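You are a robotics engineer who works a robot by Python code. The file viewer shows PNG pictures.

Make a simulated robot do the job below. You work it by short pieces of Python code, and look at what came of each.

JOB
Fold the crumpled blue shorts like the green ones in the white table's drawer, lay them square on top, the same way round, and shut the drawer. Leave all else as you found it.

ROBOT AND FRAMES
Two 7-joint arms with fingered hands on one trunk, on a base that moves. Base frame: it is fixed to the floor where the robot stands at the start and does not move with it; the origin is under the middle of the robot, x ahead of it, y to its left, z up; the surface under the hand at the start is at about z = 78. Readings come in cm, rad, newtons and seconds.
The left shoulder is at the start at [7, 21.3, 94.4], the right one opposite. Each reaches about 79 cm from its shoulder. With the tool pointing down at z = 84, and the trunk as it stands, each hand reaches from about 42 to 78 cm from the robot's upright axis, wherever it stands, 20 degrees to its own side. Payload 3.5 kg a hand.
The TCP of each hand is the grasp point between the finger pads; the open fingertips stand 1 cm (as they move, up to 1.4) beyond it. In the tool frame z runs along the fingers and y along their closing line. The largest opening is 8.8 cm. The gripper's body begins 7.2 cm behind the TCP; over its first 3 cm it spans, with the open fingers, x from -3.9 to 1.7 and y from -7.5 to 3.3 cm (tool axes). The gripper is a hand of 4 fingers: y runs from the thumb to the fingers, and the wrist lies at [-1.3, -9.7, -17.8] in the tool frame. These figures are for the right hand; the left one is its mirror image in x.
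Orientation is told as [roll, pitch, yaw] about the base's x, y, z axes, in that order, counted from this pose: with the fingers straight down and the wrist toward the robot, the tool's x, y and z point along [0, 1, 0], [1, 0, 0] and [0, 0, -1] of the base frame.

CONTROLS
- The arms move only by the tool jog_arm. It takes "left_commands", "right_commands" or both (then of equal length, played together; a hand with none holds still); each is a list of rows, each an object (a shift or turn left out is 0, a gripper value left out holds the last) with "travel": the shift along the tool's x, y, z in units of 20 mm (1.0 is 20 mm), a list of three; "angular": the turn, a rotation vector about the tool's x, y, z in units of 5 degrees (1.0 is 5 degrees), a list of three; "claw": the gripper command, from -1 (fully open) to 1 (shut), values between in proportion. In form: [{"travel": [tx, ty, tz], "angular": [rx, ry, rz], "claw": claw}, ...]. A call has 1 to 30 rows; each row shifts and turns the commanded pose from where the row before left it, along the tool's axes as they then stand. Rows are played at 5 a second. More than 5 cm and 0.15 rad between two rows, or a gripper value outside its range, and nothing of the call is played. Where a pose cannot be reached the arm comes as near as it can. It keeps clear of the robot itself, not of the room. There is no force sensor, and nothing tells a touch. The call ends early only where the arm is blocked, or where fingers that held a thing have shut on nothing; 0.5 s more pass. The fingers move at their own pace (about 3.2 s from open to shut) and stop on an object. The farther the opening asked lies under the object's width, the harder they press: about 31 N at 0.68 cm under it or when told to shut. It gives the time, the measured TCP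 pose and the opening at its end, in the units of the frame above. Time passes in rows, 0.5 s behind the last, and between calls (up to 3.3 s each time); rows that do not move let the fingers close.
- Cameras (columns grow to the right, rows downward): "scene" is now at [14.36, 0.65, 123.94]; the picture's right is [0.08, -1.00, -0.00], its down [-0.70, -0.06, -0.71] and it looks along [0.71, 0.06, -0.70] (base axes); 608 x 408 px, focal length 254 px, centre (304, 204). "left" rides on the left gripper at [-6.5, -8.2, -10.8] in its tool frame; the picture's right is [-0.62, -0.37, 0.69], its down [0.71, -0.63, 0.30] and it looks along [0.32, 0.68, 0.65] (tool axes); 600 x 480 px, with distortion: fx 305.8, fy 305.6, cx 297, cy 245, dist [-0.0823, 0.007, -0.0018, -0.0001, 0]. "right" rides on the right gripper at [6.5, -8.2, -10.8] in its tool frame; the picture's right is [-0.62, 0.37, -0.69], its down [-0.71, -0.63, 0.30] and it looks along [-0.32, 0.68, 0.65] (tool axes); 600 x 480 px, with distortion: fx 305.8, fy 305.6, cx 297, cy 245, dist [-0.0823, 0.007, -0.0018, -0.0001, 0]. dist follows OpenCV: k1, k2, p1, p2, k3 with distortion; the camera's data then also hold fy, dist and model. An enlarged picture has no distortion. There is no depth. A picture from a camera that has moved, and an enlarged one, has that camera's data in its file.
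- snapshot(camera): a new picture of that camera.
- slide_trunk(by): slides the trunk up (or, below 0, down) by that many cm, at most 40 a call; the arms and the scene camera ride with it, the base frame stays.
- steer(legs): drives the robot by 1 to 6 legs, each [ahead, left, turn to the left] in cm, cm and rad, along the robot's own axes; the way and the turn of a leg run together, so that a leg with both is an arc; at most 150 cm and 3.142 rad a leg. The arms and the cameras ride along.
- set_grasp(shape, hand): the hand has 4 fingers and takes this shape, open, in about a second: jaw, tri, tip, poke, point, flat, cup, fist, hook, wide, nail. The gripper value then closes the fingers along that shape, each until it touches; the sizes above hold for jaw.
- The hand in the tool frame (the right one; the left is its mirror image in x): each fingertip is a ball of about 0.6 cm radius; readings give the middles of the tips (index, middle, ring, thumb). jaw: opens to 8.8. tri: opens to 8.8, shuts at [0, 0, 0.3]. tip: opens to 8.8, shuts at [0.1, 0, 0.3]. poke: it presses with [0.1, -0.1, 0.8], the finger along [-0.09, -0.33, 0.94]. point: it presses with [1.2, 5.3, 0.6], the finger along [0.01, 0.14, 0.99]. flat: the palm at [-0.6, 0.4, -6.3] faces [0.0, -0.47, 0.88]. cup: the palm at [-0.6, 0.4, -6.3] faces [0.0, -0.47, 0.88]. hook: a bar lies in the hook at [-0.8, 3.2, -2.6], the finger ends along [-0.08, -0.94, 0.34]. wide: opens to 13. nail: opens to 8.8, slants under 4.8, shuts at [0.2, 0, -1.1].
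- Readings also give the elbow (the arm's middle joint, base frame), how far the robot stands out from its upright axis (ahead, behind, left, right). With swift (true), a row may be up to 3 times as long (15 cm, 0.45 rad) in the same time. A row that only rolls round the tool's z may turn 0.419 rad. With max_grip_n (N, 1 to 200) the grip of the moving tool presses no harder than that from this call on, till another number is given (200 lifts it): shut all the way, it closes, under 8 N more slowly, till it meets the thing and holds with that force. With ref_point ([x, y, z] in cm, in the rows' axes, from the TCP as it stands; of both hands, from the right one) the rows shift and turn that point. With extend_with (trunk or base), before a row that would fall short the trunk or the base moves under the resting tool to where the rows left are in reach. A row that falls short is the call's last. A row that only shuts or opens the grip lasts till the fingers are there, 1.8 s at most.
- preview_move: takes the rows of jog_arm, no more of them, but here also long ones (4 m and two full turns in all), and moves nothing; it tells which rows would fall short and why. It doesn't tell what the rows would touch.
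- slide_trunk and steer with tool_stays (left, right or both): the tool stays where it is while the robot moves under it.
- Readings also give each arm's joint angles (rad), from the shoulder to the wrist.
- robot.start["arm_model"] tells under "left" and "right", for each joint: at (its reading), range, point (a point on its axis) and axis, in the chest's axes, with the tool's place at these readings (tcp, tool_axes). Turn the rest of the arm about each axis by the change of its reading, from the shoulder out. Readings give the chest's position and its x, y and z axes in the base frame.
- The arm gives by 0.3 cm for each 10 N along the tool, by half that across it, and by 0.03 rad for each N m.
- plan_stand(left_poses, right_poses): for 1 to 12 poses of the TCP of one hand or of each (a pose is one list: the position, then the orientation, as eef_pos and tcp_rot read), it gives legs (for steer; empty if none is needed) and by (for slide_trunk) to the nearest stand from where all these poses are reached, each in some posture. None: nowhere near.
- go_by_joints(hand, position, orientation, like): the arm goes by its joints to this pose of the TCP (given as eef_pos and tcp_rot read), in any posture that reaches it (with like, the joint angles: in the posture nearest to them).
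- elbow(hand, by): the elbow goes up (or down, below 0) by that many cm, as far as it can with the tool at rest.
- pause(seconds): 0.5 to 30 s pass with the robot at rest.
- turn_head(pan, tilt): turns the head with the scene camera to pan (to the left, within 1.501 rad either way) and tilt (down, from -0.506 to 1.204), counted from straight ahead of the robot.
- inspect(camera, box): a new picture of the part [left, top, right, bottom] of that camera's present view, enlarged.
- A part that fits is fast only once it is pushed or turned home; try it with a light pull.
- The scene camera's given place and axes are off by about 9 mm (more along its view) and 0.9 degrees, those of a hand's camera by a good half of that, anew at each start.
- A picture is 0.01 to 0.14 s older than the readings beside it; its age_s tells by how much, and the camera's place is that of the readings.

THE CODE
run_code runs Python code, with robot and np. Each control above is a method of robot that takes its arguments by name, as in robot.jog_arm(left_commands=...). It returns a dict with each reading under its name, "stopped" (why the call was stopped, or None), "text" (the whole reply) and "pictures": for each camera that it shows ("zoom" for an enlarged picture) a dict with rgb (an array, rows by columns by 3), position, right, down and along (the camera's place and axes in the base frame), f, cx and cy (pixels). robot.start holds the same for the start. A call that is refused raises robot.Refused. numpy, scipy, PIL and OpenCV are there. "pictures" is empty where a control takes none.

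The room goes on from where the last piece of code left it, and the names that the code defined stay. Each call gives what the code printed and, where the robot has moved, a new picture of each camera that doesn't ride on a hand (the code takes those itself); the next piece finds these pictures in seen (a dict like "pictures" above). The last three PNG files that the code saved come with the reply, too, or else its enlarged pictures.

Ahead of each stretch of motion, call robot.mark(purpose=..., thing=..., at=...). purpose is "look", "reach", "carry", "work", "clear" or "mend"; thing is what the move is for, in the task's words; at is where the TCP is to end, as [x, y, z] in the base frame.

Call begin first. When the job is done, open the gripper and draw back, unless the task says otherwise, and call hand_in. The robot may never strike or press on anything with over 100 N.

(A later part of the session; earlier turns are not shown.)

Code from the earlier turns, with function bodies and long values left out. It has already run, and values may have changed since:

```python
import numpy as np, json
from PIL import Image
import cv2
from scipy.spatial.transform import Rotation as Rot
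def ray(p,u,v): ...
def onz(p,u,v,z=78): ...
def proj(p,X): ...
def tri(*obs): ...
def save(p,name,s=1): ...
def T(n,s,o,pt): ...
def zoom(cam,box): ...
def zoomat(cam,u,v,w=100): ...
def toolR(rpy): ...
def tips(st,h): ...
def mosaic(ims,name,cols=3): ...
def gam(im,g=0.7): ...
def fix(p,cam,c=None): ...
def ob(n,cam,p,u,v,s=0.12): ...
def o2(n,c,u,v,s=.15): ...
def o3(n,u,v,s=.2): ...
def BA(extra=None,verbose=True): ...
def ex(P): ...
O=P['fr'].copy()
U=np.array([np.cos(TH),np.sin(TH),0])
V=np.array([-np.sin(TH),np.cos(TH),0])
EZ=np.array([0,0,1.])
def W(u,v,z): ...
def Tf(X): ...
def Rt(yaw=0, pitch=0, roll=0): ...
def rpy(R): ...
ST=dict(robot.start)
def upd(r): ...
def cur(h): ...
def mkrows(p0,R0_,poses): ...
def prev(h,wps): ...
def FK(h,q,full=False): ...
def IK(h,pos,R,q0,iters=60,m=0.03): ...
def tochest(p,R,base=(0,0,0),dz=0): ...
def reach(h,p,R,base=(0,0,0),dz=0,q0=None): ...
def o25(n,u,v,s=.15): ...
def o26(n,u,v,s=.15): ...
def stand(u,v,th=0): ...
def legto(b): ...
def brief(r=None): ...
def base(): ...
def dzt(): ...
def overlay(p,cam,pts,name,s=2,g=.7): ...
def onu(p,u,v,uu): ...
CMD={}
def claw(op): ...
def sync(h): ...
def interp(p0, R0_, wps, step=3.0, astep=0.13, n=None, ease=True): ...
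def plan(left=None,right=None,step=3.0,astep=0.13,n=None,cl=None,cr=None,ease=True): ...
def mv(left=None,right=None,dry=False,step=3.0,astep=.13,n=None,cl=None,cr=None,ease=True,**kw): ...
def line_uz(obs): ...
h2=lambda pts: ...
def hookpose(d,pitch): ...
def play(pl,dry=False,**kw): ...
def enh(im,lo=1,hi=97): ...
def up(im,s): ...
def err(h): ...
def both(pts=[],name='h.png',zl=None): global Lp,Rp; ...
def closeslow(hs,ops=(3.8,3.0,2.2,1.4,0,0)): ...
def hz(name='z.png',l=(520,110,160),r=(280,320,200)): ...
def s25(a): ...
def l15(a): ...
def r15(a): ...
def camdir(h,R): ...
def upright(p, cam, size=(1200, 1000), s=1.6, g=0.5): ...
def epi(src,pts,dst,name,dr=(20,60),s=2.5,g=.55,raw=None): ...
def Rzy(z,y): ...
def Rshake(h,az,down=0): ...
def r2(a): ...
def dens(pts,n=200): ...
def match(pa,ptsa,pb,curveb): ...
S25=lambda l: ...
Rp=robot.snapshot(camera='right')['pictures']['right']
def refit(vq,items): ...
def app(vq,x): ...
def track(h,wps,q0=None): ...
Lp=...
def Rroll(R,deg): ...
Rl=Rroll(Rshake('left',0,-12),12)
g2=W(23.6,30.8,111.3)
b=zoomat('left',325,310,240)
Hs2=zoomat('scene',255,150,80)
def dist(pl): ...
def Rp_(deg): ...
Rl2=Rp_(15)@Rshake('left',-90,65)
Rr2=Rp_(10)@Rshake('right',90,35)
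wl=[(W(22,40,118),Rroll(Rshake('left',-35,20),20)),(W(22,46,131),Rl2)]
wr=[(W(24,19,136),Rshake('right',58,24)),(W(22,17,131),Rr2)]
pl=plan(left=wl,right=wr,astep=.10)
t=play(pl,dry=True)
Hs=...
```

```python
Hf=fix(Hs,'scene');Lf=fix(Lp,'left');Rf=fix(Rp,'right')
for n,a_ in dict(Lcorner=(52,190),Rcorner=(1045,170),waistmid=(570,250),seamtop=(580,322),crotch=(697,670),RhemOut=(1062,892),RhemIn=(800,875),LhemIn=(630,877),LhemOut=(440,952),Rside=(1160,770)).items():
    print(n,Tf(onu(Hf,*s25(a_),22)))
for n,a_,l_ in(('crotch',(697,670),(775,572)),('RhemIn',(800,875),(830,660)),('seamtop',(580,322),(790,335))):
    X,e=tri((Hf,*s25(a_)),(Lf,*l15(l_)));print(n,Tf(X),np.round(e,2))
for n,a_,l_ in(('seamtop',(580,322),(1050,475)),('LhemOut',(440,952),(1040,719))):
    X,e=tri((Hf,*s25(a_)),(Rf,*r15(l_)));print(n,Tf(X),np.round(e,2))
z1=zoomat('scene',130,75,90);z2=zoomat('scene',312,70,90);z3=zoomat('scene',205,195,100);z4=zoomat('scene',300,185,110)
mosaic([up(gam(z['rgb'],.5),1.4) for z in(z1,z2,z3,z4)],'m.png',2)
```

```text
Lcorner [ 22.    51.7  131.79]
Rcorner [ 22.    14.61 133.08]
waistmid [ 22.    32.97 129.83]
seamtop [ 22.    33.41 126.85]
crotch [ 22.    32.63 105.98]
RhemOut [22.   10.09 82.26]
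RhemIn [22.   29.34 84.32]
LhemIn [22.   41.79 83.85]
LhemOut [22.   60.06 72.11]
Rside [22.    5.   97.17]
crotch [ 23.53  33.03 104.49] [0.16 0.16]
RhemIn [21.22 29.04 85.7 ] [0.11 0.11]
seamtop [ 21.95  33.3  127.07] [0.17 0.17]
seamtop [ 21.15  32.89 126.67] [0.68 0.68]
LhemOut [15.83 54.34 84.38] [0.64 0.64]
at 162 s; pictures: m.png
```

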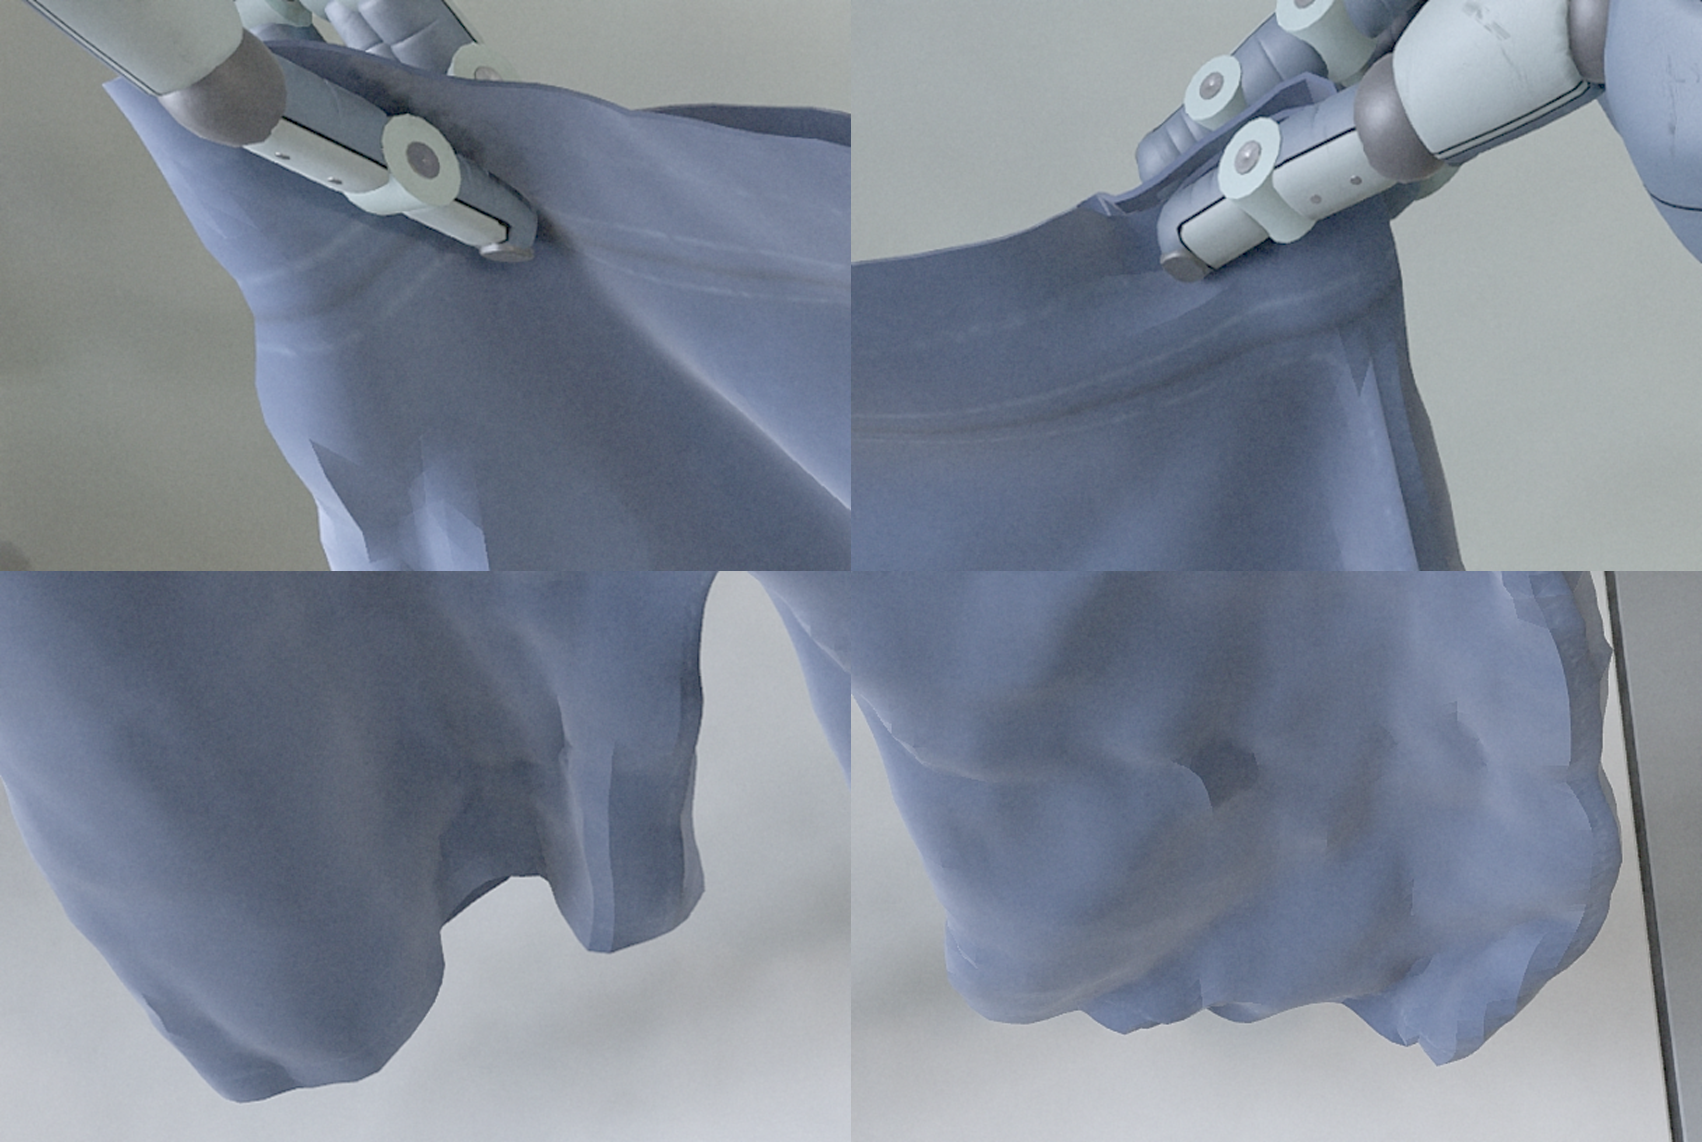

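```python
vL,vR=50.6,20.8
RlA=Rp_(50)@Rshake('left',-90,70);RrA=Rp_(45)@Rshake('right',90,52)
for ufar in(46,44,42):
    pl=plan(left=[(W(ufar,vL,129),RlA)],right=[(W(ufar,vR,129),RrA)],step=2.5)
    print(ufar,play(pl,dry=True)[:260])
path=[(42,129),(40,124),(33,118.5),(1,84),(-1,81)]
pl=plan(left=[(W(u,vL,z),RlA) for u,z in path],right=[(W(u,vR,z),RrA) for u,z in path],step=3)
print(play(pl,dry=True))
```

```text
46 every row is in reach
44 every row is in reach
42 every row is in reach
every row is in reach
at 162 s; pictures: scene
```

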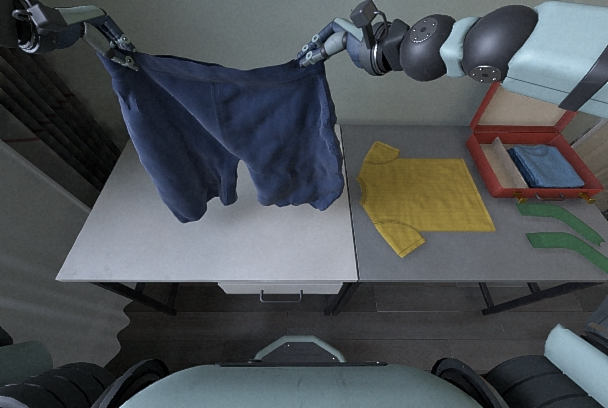

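```python
def cat(*pls): return {h:sum((p[h] for p in pls),[]) for h in pls[0]}
def plan_from(start,**kw):
    sv=dict(CMD);CMD.update({h:start[h][-1][:2] for h in start})
    try: return plan(**kw)
    finally: CMD.update(sv)
p1=plan(left=[(W(46.5,vL,130.5),RlA)],right=[(W(46.5,vR,130.5),RrA)],n=7,ease=False)
path=[(39.5,124.5),(2,85),(-1.0,81.8)]
p2=plan_from(p1,left=[(W(u,vL,z),RlA) for u,z in path],right=[(W(u,vR,z),RrA) for u,z in path],step=3.7,ease=False)
pl=cat(p1,p2);t=play(pl,dry=True);print(len(pl['left']),t)
if 'every' in t:
    robot.mark(purpose='work',thing='the blue shorts (lay them flat)',at=list(W(-1,vL,81.8)))
    play(pl);brief();print(np.array(ST['left_fingertips']),np.array(ST['right_fingertips']))
    Hs=zoomat('scene',255,225,270);_=overlay(Hs,'scene',[],'z.png',2.5,.55)
    both()
```

```text
26 left hand would fall short: row 7 (row 7: the arm is stretched; short by 0.8 cm and 0.017 rad; another posture of the arm reaches the last pose; with extend_with the robot looks for a place from which the rows are in reach)
right hand would fall short: row 7 (row 7: the arm is stretched; short by 0.9 cm and 0.017 rad; another posture of the arm reaches the last pose; with extend_with the robot looks for a place from which the rows are in reach)
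at 162 s; pictures: scene
```

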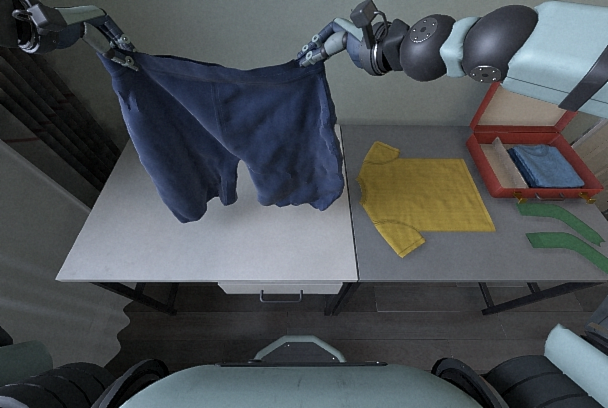

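```python
p1=plan(left=[(W(45,vL,130.5),RlA)],right=[(W(45,vR,130.5),RrA)],n=7,ease=False)
path=[(38.5,124.7),(2,85),(-1.0,81.8)]
p2=plan_from(p1,left=[(W(u,vL,z),RlA) for u,z in path],right=[(W(u,vR,z),RrA) for u,z in path],step=3.7,ease=False)
pl=cat(p1,p2);t=play(pl,dry=True);print(len(pl['left']),t)
if 'every' in t:
    robot.mark(purpose='work',thing='the blue shorts (lay them flat)',at=list(W(-1,vL,81.8)))
    play(pl);brief();print(np.array(ST['left_fingertips']),np.array(ST['right_fingertips']))
    Hs=zoomat('scene',255,225,270);_=overlay(Hs,'scene',[],'z.png',2.5,.55)
    both()
```

```text
26 every row is in reach
left [-1.09 50.58 81.92] rot [-20.1 -50.1   0.1] open 0.0 q [-0.08  0.95  1.78  1.24 -1.34 -0.35 -1.67]
right [-1.26 20.91 81.97] rot [ 38.1 -44.8  -0.2] open 0.0 q [ 0.32  0.32  1.18  1.34 -1.35  0.08 -2.03]
base [-35.62  17.02] 0.3 chest z 127.35 t 167.7 stopped None
[[-0.69  0.07  0.25]
 [ 0.99  0.18  0.41]
 [ 2.42 -0.24  0.03]
 [ 0.01 -0.75  0.36]] [[ 0.58  0.37  0.38]
 [-1.24  0.29  0.51]
 [-2.3  -0.32 -0.16]
 [-0.28 -0.46  0.44]]
at 169 s; pictures: scene, z.png, h.png
```

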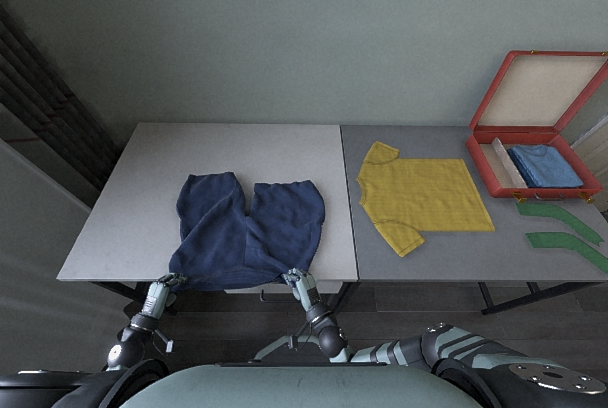

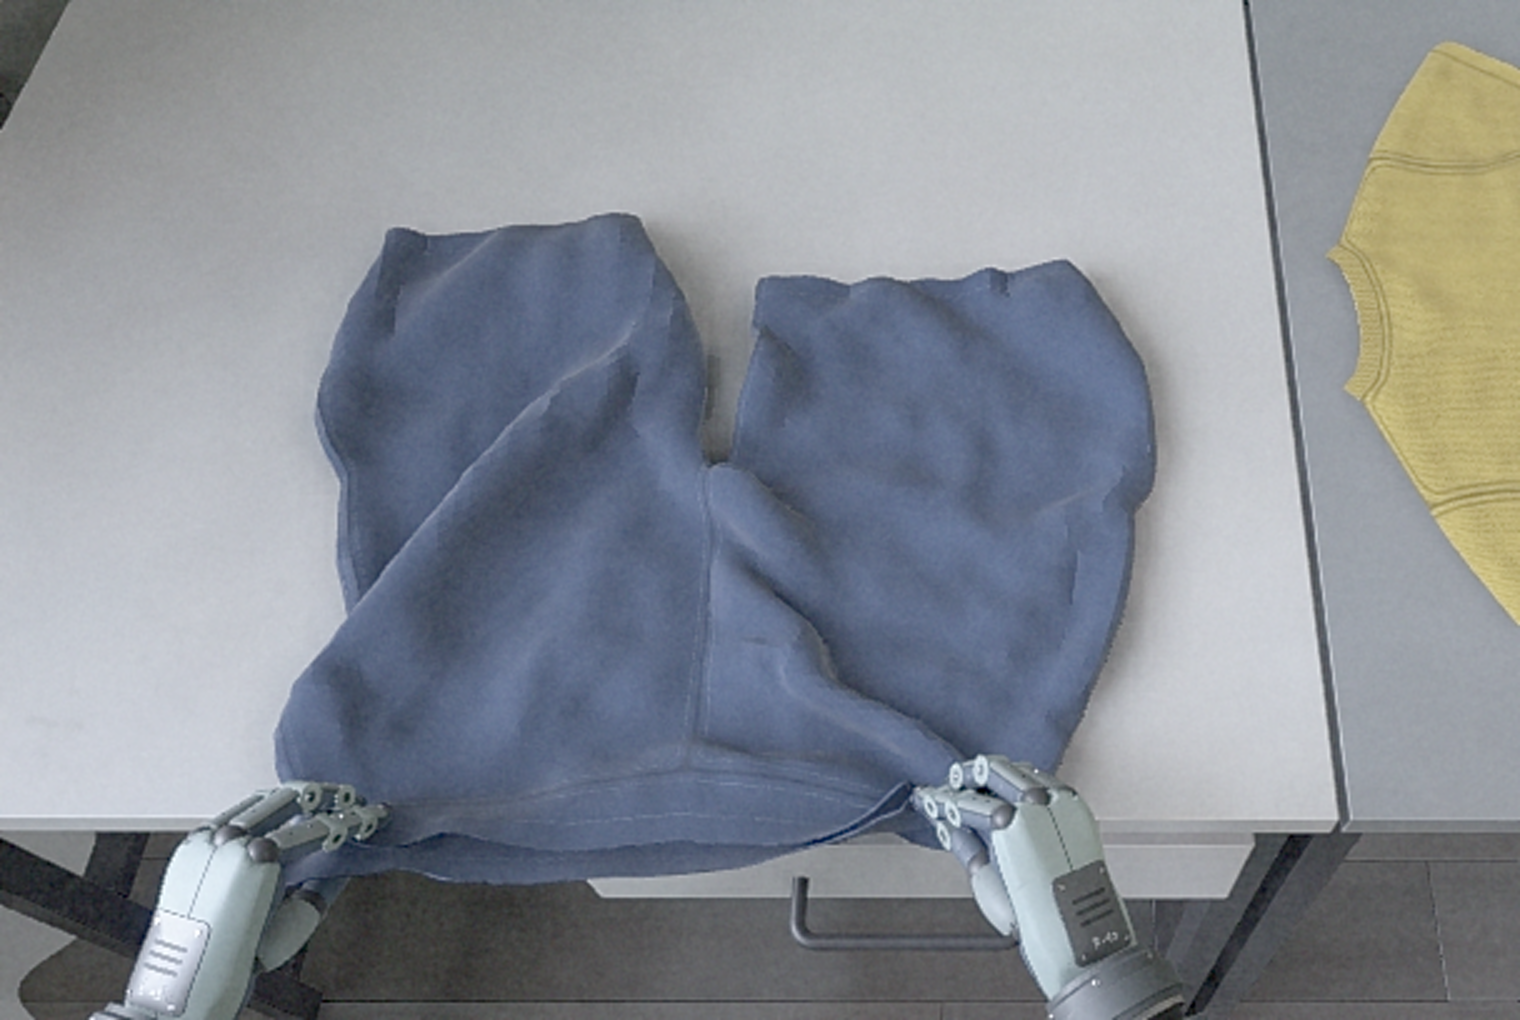

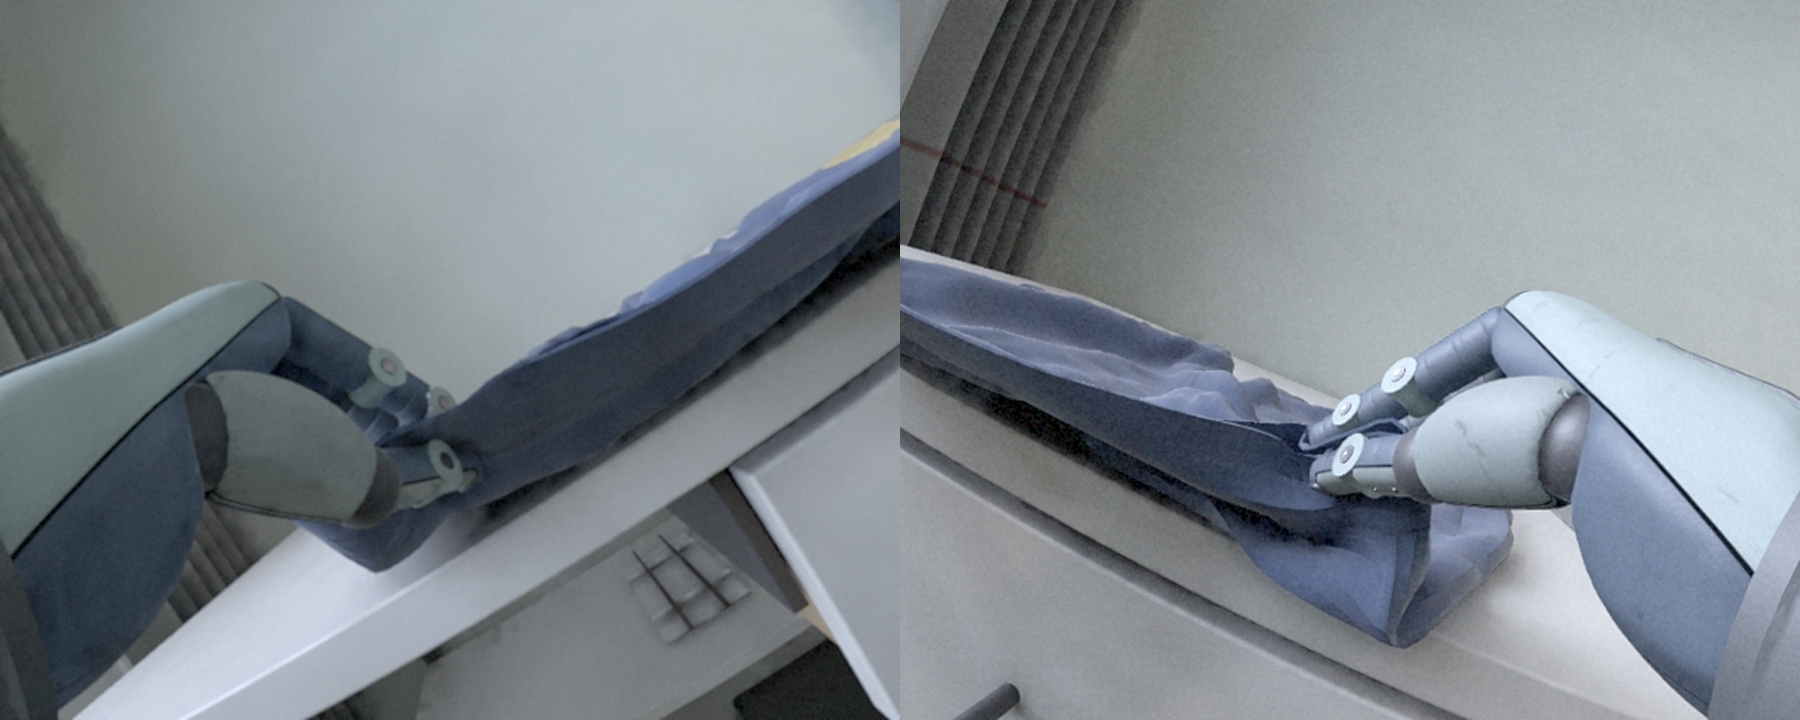

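```python
def topdown(p,cam,z,ur=(-10,56),vr=(-2,74),s=18,name='t.png',g=.55,extra=None):
    q=fix(p,cam);vv,uu=np.meshgrid(vr[1]-np.arange(int((vr[1]-vr[0])*s))/s,ur[1]-np.arange(int((ur[1]-ur[0])*s))/s)
    X=O+uu[...,None]*U+vv[...,None]*V+z*EZ;uv=proj(q,X.reshape(-1,3)).reshape(*uu.shape,2).astype(np.float32)
    im=cv2.remap(gam(p['rgb'],g),uv[...,0],uv[...,1],cv2.INTER_CUBIC)
    px=lambda u,v:(int((vr[1]-v)*s),int((ur[1]-u)*s))
    for u in range(int(np.ceil(ur[0]/5))*5,int(ur[1])+1,5):
        cv2.putText(im,str(u),(2,px(u,0)[1]+4),0,.5,(255,0,0),1)
        for v in range(int(np.ceil(vr[0]/5))*5,int(vr[1])+1,5): cv2.circle(im,px(u,v),2 if (u%10 or v%10) else 3,(255,60,0),-1)
    for v in range(int(np.ceil(vr[0]/5))*5,int(vr[1])+1,5): cv2.putText(im,str(v),(px(0,v)[0]-8,14),0,.5,(255,0,0),1)
    if extra is not None:
        for poly in extra: cv2.polylines(im,[np.array([px(*a) for a in poly])],False,(255,255,0),1)
    if name: Image.fromarray(im).save(name)
    return im
_=topdown(Hs,'scene',79.5)
```

```text
at 169 s; pictures: t.png
```

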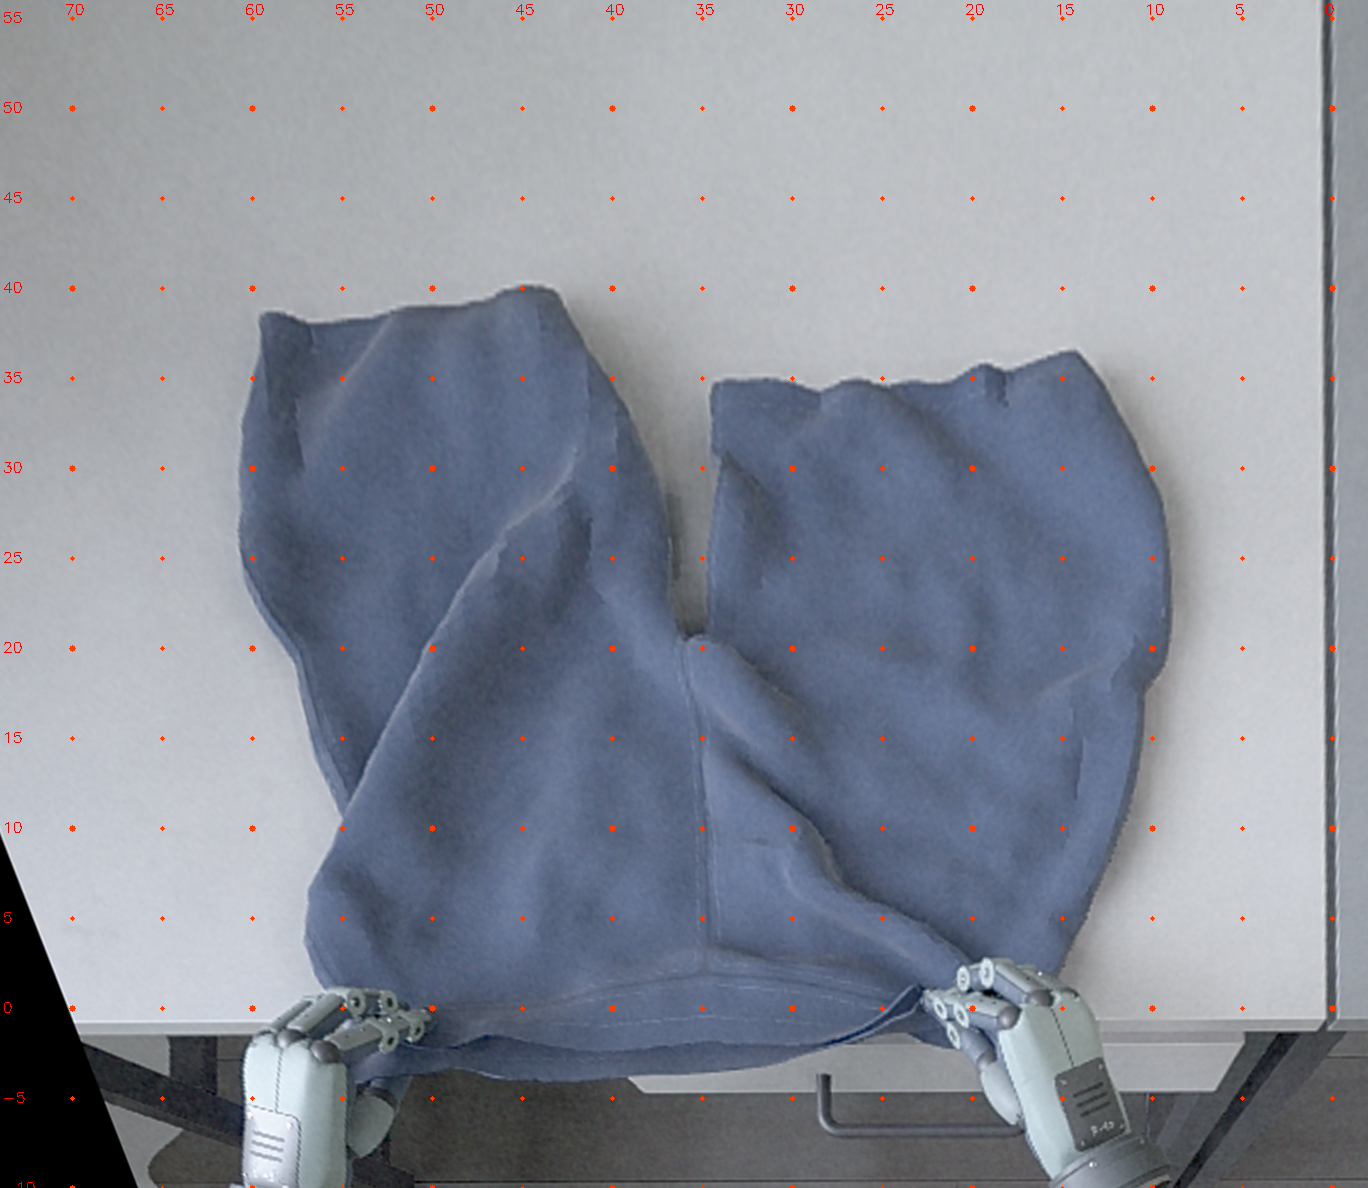

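```python
def foldR(phi,down,az=0):
    # phi: flip angle about +u (0 fingers on top, 90 fingers to the right)
    a=np.radians(az);d=np.radians(down);f=np.radians(phi)
    z=np.array([np.cos(a)*np.cos(d),np.sin(a)*np.cos(d),-np.sin(d)])
    side=np.array([np.sin(a),-np.cos(a),0]);upv=np.cross(side,z)
    return Rzy(z,np.cos(f)*upv+np.sin(f)*side)
print(np.round(Tf(CMD['left'][1].T+O),2))
for phi,down,az in((90,45,0),(90,45,-25),(90,60,-20),(110,50,-20),(90,30,-30),(70,40,-25)):
    wl=[(W(-1.5,45,90),foldR(phi*.35,38,-25)),(W(-2,35,91),foldR(phi*.7,down,az)),(W(-2.5,27,84),foldR(phi,down,az))]
    print(phi,down,az,track('left',wl),mv(left=wl,dry=True)[:170])
```

```text
[[ 0.26  0.94 -0.22]
 [ 0.64  0.    0.77]
 [ 0.72 -0.34 -0.6 ]]
90 45 0 (array([ 1.35,  0.14, -0.09,  2.04, -1.44,  0.74, -2.97]), 2.0) left hand would fall short: row 10, 11, 12, 13, 14 (row 10: joint 7 at its end (1 is at the shoulder); short by 1.7 cm and 0.07 rad; another posture of the arm reaches th
90 45 -25 (array([ 1.45,  0.15, -0.21,  1.94, -1.3 ,  0.31, -2.97]), 0.0) left hand would fall short: row 11 (row 11: joint 7 at its end (1 is at the shoulder); short by 0.7 cm and 0.035 rad; another posture of the arm reaches the last pose; wi
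90 60 -20 (array([ 1.28,  0.9 ,  0.85,  2.06, -0.  ,  0.15, -2.97]), 0.0) every row is in reach
110 50 -20 (array([ 1.64,  0.12, -0.09,  2.05, -0.87,  0.33, -2.95]), 0.0) left hand would fall short: row 11 (row 11: joint 7 at its end (1 is at the shoulder); short by 0.7 cm and 0.052 rad; another posture of the arm reaches the last pose; wi
90 30 -30 (array([ 1.34,  0.18, -0.24,  1.69, -1.44,  0.16, -2.97]), 3.4) left hand would fall short: row 13, 14, 15, 16 (row 13: joint 5, 7 at its end (1 is at the shoulder); short by 2.8 cm and 0.122 rad; another posture of the arm reaches th
70 40 -25 (array([ 1.23,  0.38, -0.01,  1.83, -1.44,  0.22, -2.97]), 0.1) every row is in reach
at 169 s; pictures: scene
```

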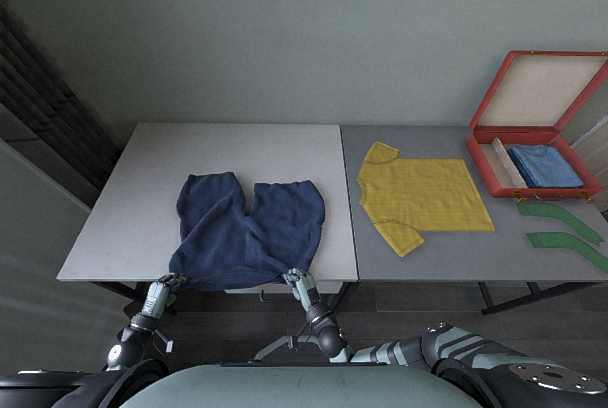

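```python
robot.mark(purpose='work',thing='the blue shorts (draw the slack out)',at=list(W(-5,vR,80)))
RrB=Rp_(55)@Rshake('right',90,52)
t=mv(left=[(W(-4,vL,81),RlA)],right=[(W(-5.5,vR,80),RrB)],dry=True);print(t)
if 'every' in t:
    mv(left=[(W(-4,vL,81),RlA)],right=[(W(-5.5,vR,80),RrB)],step=1.5)
    robot.mark(purpose='clear',thing='the right waist corner',at=list(W(-10,8,86)))
    p0,R0_=CMD['right']
    p1={'right':[(p0,R0_,claw(3.5))]}
    p2=plan(right=[(p0-5*R0_[:,2],R0_),(W(-10,8,86),R0_)],step=2.2,cr=claw(3.5))
    pl=cat(p1,p2);t=play(pl,dry=True);print(t)
    if 'every' in t: play(pl)
    brief()
    Hs=zoomat('scene',255,235,270);_=topdown(Hs,'scene',79.5,ur=(-14,46))
    both()
```

```text
every row is in reach
every row is in reach
left [-4.08 50.59 81.11] rot [-19.9 -49.9   0. ] open 0.0 q [-0.24  0.91  1.96  1.23 -1.31 -0.46 -1.7 ]
right [-10.11   8.16  86.11] rot [ 38.1 -54.8  -0.2] open 3.51 q [-0.18  0.72  1.65  1.66 -1.23 -0.53 -2.23]
base [-35.62  17.02] 0.3 chest z 127.3 t 174.0 stopped None
at 175 s; pictures: scene, t.png, h.png
```

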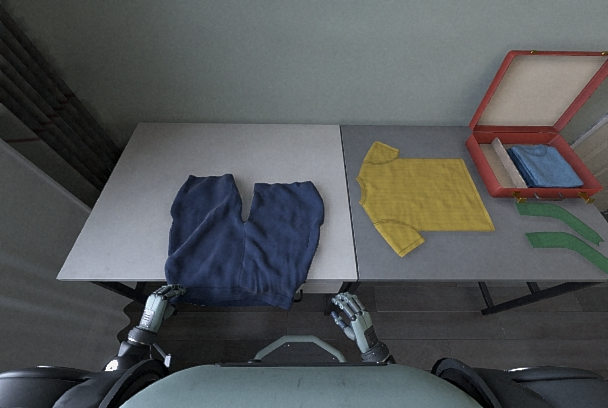

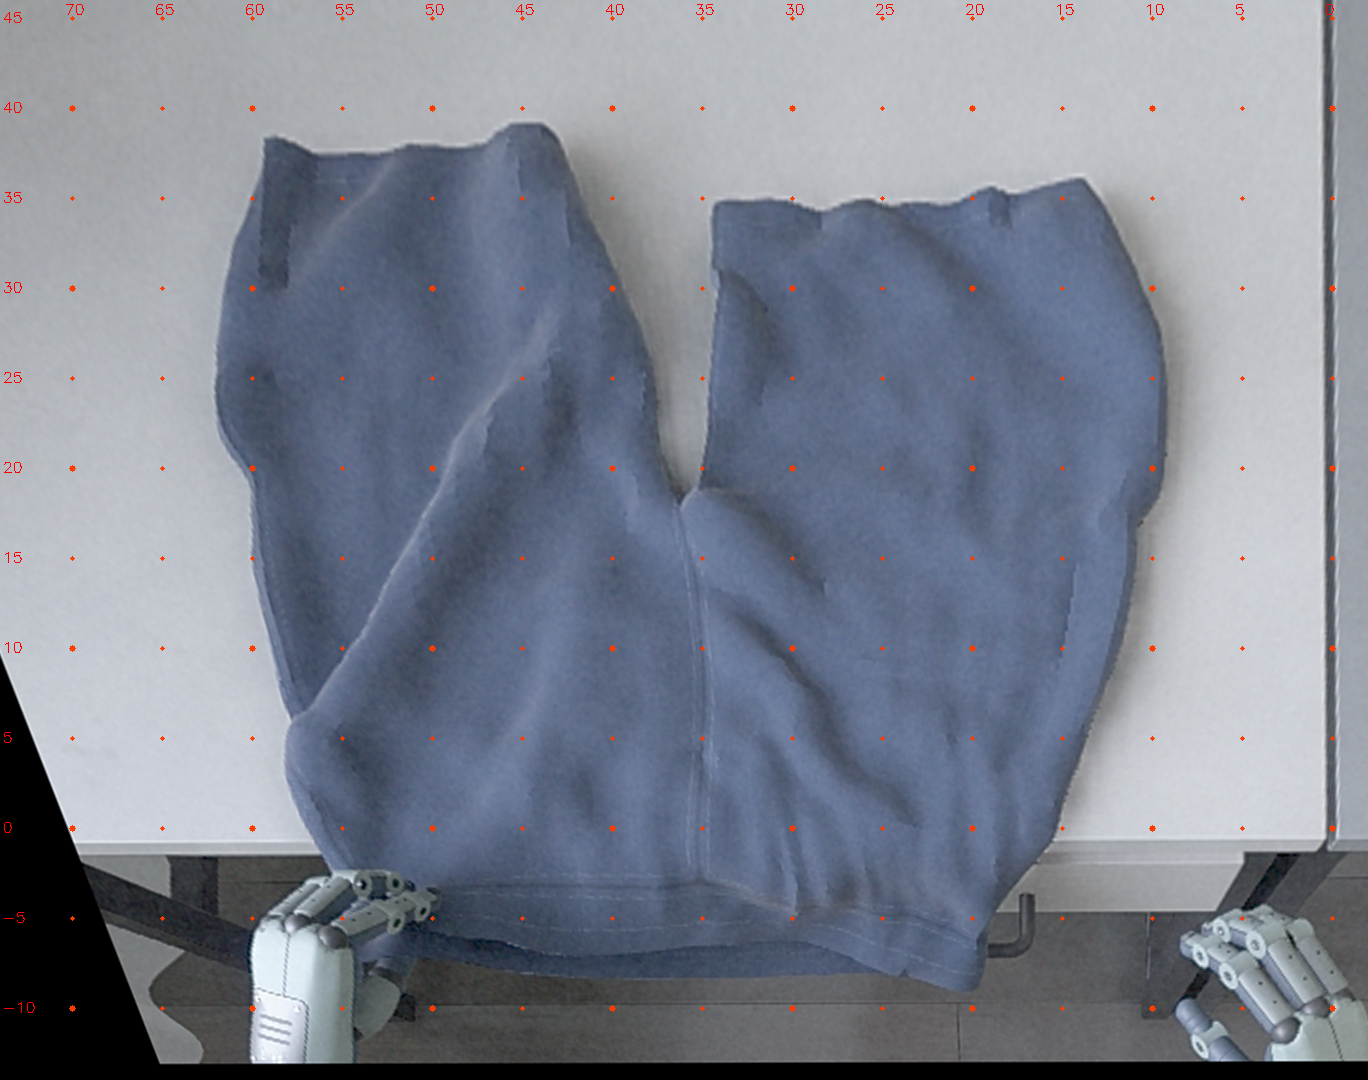

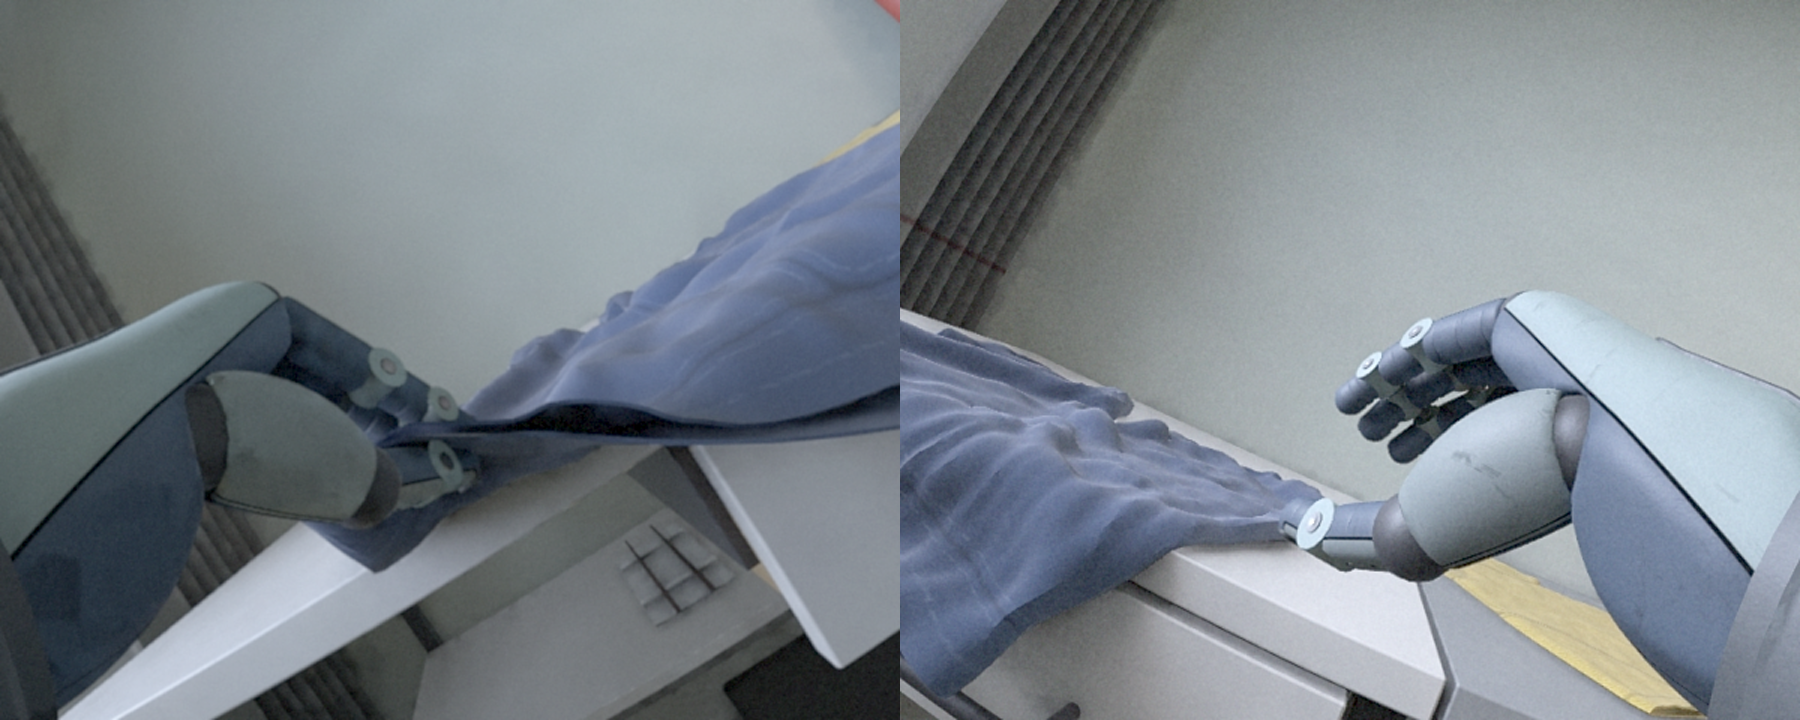

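```python
wl=[(W(-3.5,46,89),foldR(30,42,-25)),(W(-4,36,92),foldR(62,50,-25)),(W(-5,26.5,84),foldR(88,55,-22))]
pl=plan(left=wl,step=2.3,astep=.12);t=play(pl,dry=True);print(t)
if 'every' in t:
    robot.mark(purpose='work',thing='the blue shorts (fold leg on leg)',at=list(wl[-1][0]))
    play(pl);brief();print(np.array(ST['left_fingertips']))
    Hs=zoomat('scene',255,245,270);_=topdown(Hs,'scene',79.5,ur=(-14,46))
    both()
```

```text
left hand would fall short: row 11 (row 11: joint 7 at its end (1 is at the shoulder); short by 0.4 cm and 0.017 rad; another posture of the arm reaches the last pose; with extend_with the robot looks for a place from which the rows are in reach)
at 175 s; pictures: scene
```

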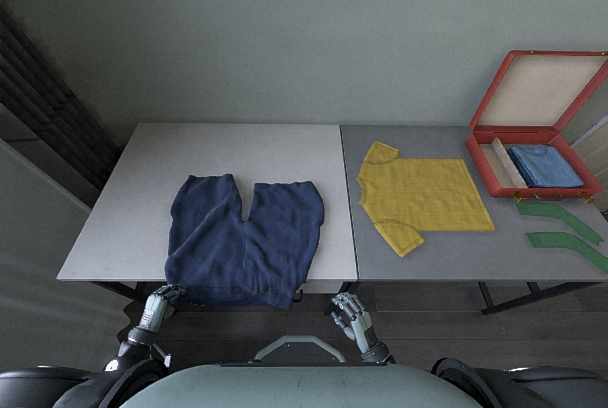

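```python
for f1,f2,f3,d3 in((22,52,86,57),(20,48,82,58),(15,42,78,60)):
    wl=[(W(-3.5,46,89),foldR(f1,45,-25)),(W(-4,36,92),foldR(f2,54,-25)),(W(-5,26.5,84),foldR(f3,d3,-22))]
    pl=plan(left=wl,step=2.3,astep=.11);t=play(pl,dry=True);print(f3,t)
    if 'every' in t: break
if 'every' in t:
    robot.mark(purpose='work',thing='the blue shorts (fold leg on leg)',at=list(wl[-1][0]))
    play(pl);brief();print(np.array(ST['left_fingertips']))
    Hs=zoomat('scene',255,245,270);_=topdown(Hs,'scene',79.5,ur=(-14,46))
    both()
```

```text
86 left hand would fall short: row 14 (row 14: joint 7 at its end (1 is at the shoulder); short by 2.0 cm and 0.087 rad; another posture of the arm reaches the last pose; with extend_with the robot looks for a place from which the rows are in reach)
82 every row is in reach
left [-5.07 26.47 84.16] rot [  32.    -4.3 -105.4] open 0.0 q [ 1.34  0.84  0.55  2.13 -0.38  0.22 -3.02]
right [-10.05   8.08  86.1 ] rot [ 38.1 -54.7  -0.2] open 3.51 q [-0.18  0.72  1.64  1.66 -1.23 -0.53 -2.23]
base [-35.62  17.02] 0.3 chest z 127.26 t 179.4 stopped None
[[-0.83  0.19  0.33]
 [ 0.99  0.18  0.41]
 [ 2.42 -0.24  0.03]
 [ 0.   -0.58  0.29]]
at 180 s; pictures: scene, t.png, h.png
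```

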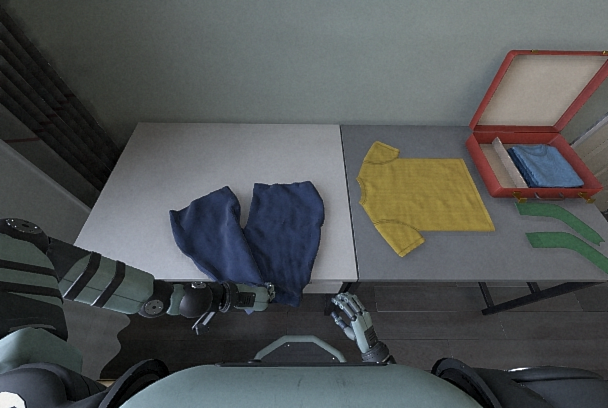

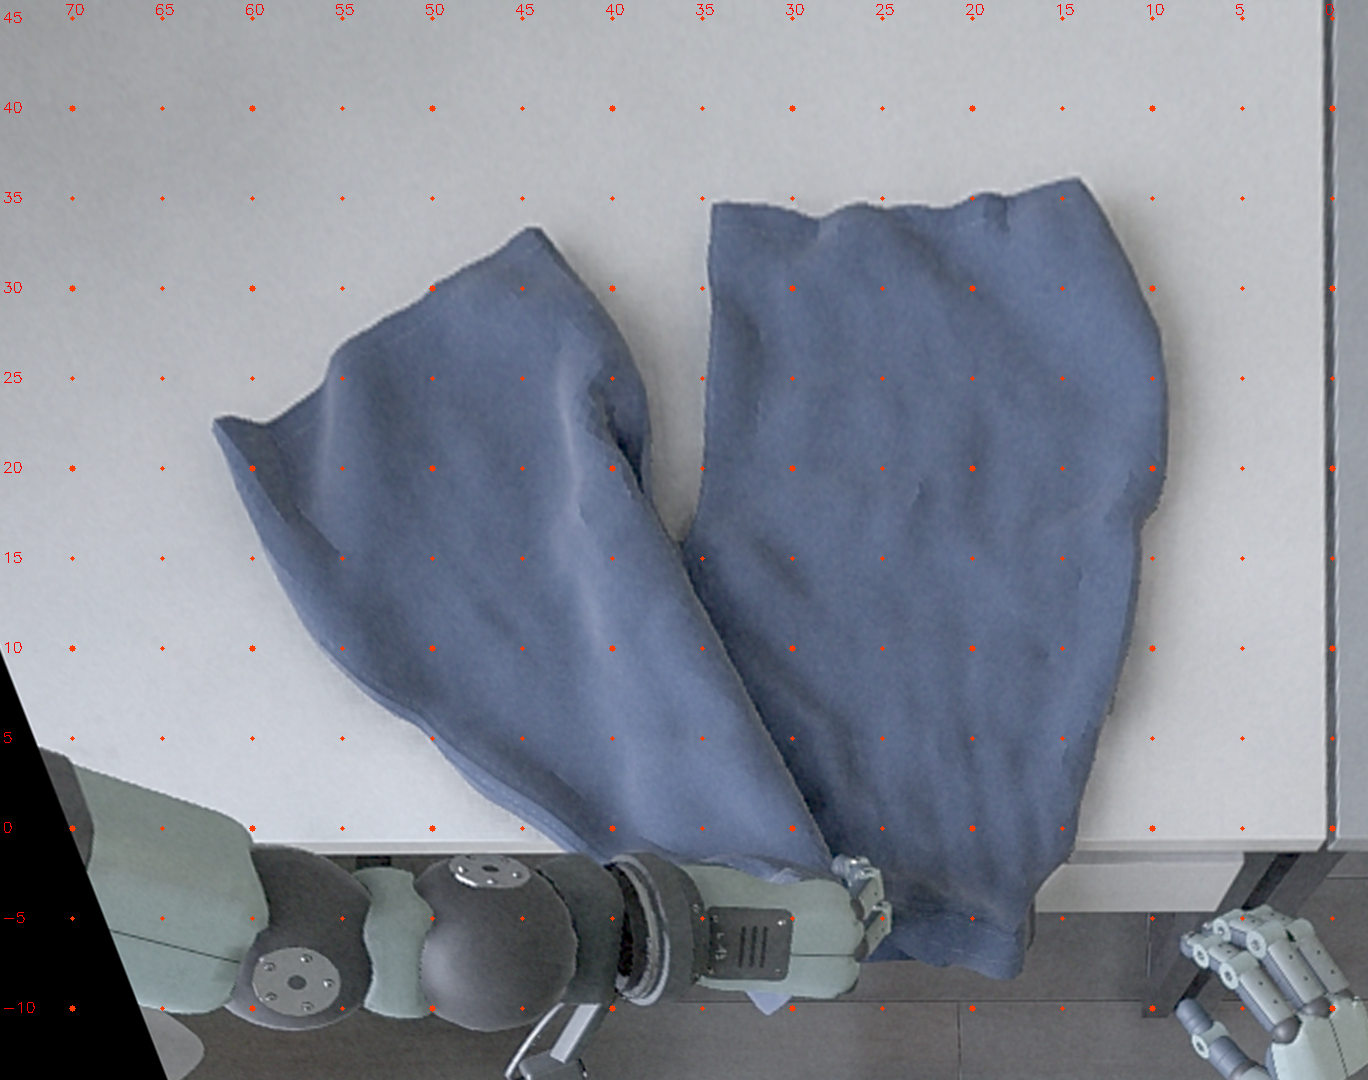

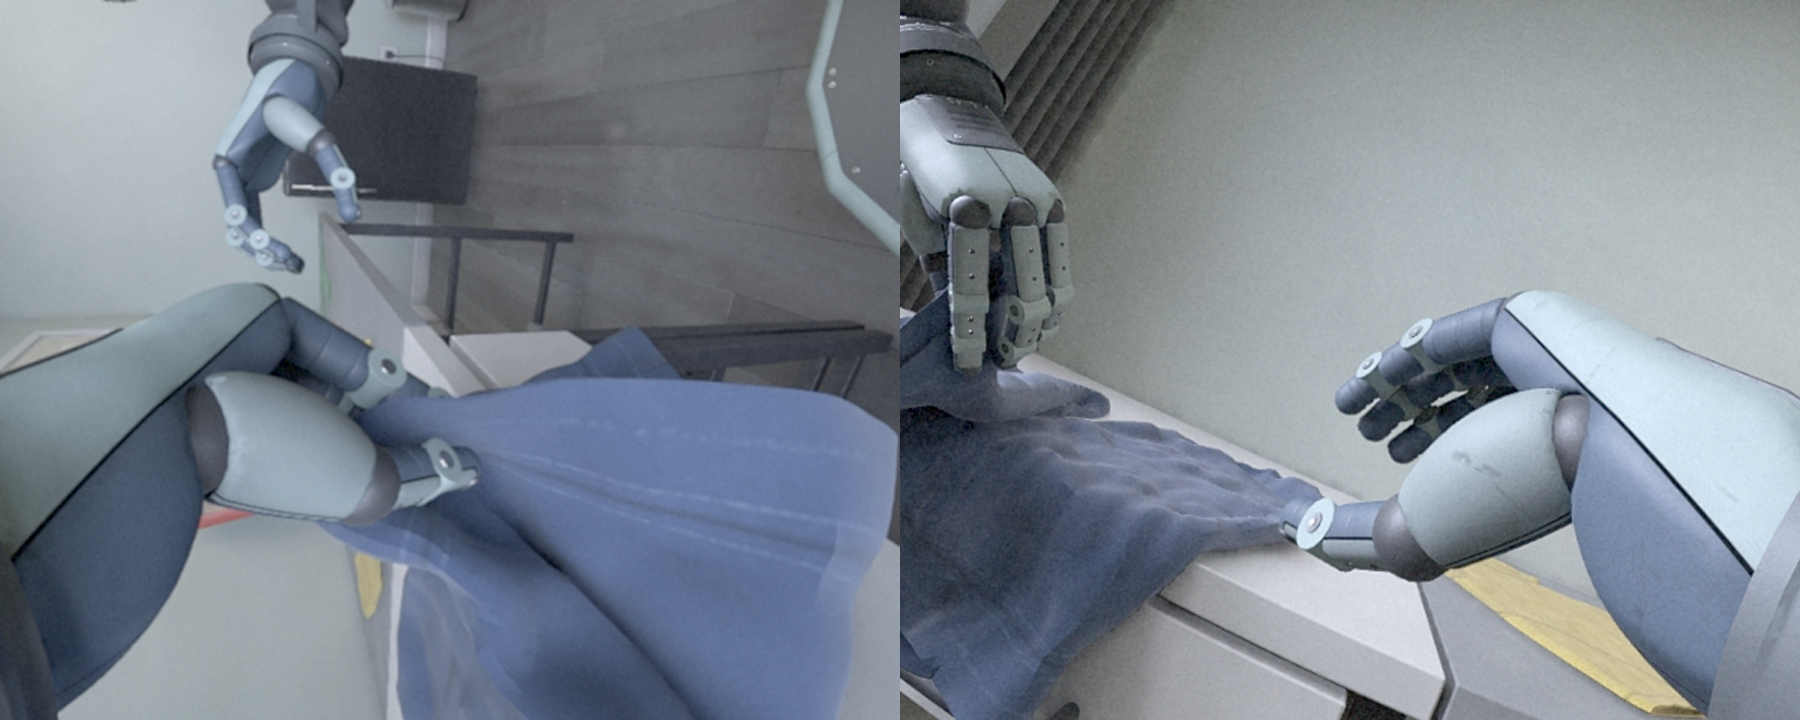

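```python
p0,R0_=CMD['left']
robot.mark(purpose='clear',thing='the left waist corner',at=list(W(-5,32,94)))
pa=W(-3.5,25,82.3)
p1=plan(left=[(pa,R0_)],step=1.5);p1['left']+=[(pa,R0_,claw(4))]
Ra=Rt(-65,35)
p2=plan_from(p1,left=[(pa-6*R0_[:,2]+1.5*EZ,R0_),(W(-3,40,96),Rt(-85,25)),(W(15,67,89),Ra)],step=3.2,cl=claw(5))
t=play(cat(p1,p2),dry=True);print(t)
if 'every' in t:
    play(p1)
    robot.mark(purpose='reach',thing='the side seam of the left leg',at=list(W(19,59,80)))
    play(p2);brief()
    Hs=zoomat('scene',255,245,270);_=topdown(Hs,'scene',79.5,ur=(-14,46))
    both()
```

```text
left hand would fall short: row 20, 21, 22 (row 20: the arm is stretched; short by 2.2 cm and 0.017 rad; the last pose is in reach with the trunk moved by -20.0 cm; with extend_with the robot looks for a place from which the rows are in reach)
at 180 s; pictures: scene
```

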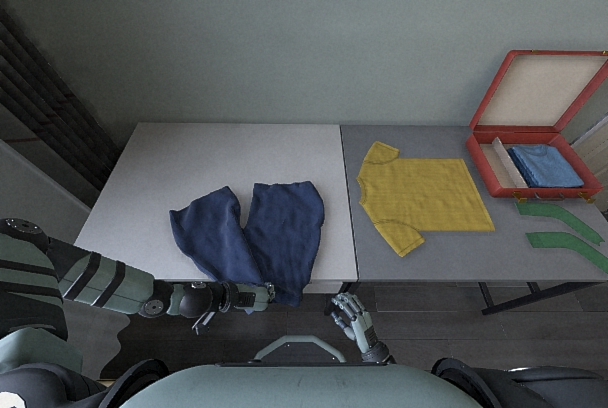

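```python
def Rflip(az,pitch,fw):
    # hand from the left: heading az, pitch about its own side axis, then tilted forward by fw about v
    return Rp_(fw)@Rt(az,pitch)
poses=[(W(19,59,79.5),Rt(-62,40)),(W(27,38,97),Rflip(-70,15,15)),(W(33,17,86),Rflip(-80,-10,25)),(W(34,13,83),Rflip(-80,-20,30))]
for bu in(-35.6,-31,-28):
  for dz in(5,10,15):
    q=[1.5,.8,.8,1.5,0,0,-2];out=[]
    for p_,R_ in poses:
        q,e=reach('left',p_,R_,stand(bu,17),dz,q);out.append((round(float(e),1),round(float(q[3]),2)))
    print(bu,dz,out,q)
```

```text
-35.6 5 [(0.0, 0.77), (0.0, 1.23), (0.0, 0.85), (0.0, 0.58)] [ 1.89 -0.31  0.47  0.58  0.31 -0.63 -1.43]
-35.6 10 [(0.0, 0.56), (0.0, 1.28), (0.0, 0.87), (0.0, 0.57)] [ 1.79 -0.32  0.44  0.57  0.28 -0.56 -1.42]
-35.6 15 [(0.3, 0.2), (0.0, 1.3), (0.0, 0.82), (0.0, 0.36)] [ 1.6  -0.34  0.57  0.36  0.41 -0.52 -1.64]
-31 5 [(0.0, 1.07), (0.0, 1.49), (0.0, 1.21), (0.0, 1.03)] [ 2.06 -0.18  0.68  1.03  0.44 -0.37 -1.46]
-31 10 [(0.0, 0.92), (0.0, 1.54), (0.0, 1.22), (0.0, 1.03)] [ 1.97 -0.19  0.65  1.03  0.4  -0.28 -1.46]
-31 15 [(0.0, 0.69), (0.0, 1.56), (0.0, 1.21), (0.0, 0.98)] [ 1.86 -0.21  0.62  0.98  0.36 -0.22 -1.48]
-28 5 [(0.0, 1.21), (0.0, 1.63), (0.0, 1.39), (0.0, 1.22)] [ 2.12 -0.11  0.78  1.22  0.51 -0.25 -1.46]
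-28 10 [(0.0, 1.07), (0.0, 1.69), (0.0, 1.4), (0.0, 1.22)] [ 2.03 -0.13  0.72  1.22  0.45 -0.16 -1.44]
-28 15 [(0.0, 0.87), (0.0, 1.71), (0.0, 1.39), (0.0, 1.19)] [ 1.91 -0.14  0.7   1.19  0.43 -0.09 -1.48]
at 180 s; pictures: none, as the robot has not moved
```

```python
p0,R0_=CMD['left'];pa=W(-3.5,25,82.3)
p1=plan(left=[(pa,R0_)],step=1.5);p1['left']+=[(pa,R0_,claw(4))]
sv=dict(CMD);CMD['left']=(pa,R0_)
p2=plan(left=[(pa-6*R0_[:,2]+1.5*EZ,R0_),(W(0,40,96),Rt(-85,25)),(W(9,56,96),Rt(-65,30))],right=[(W(-6,4,92),Rt(35,35)),(W(12,-2,95),Rt(35,15))],step=3.2,cl=claw(5),cr=claw(5))
CMD.update(sv)
t=play(p2,dry=True);print(t)
if 'every' in t:
    robot.mark(purpose='clear',thing='the left waist corner',at=list(W(9,56,96)))
    play(p1);play(p2)
    robot.mark(purpose='reach',thing='the side seam of the left leg',at=list(W(19,59,80)))
    r=upd(robot.slide_trunk(by=-23,tool_stays='both'));sync('left');sync('right');brief();print([l for l in r['text'].split('\n') if 'reach' in l or 'short' in l])
    Hs=zoomat('scene',235,235,340);_=topdown(Hs,'scene',79.5,ur=(-14,46))
    both()
```

```text
every row is in reach
left [ 9.06 55.98 96.16] rot [ -0.3 -30.  -64.9] open 5.04 q [ 2.75  1.44  0.53  1.47  0.88 -1.1  -2.2 ]
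right [12.   -1.88 95.12] rot [  0.5 -15.2  34.6] open 4.94 q [ 1.45  1.2   2.2   2.22  1.18  0.09 -1.15]
base [-35.62  17.02] 0.3 chest z 104.13 t 189.7 stopped None
[]
at 190 s; pictures: scene, t.png, h.png
```

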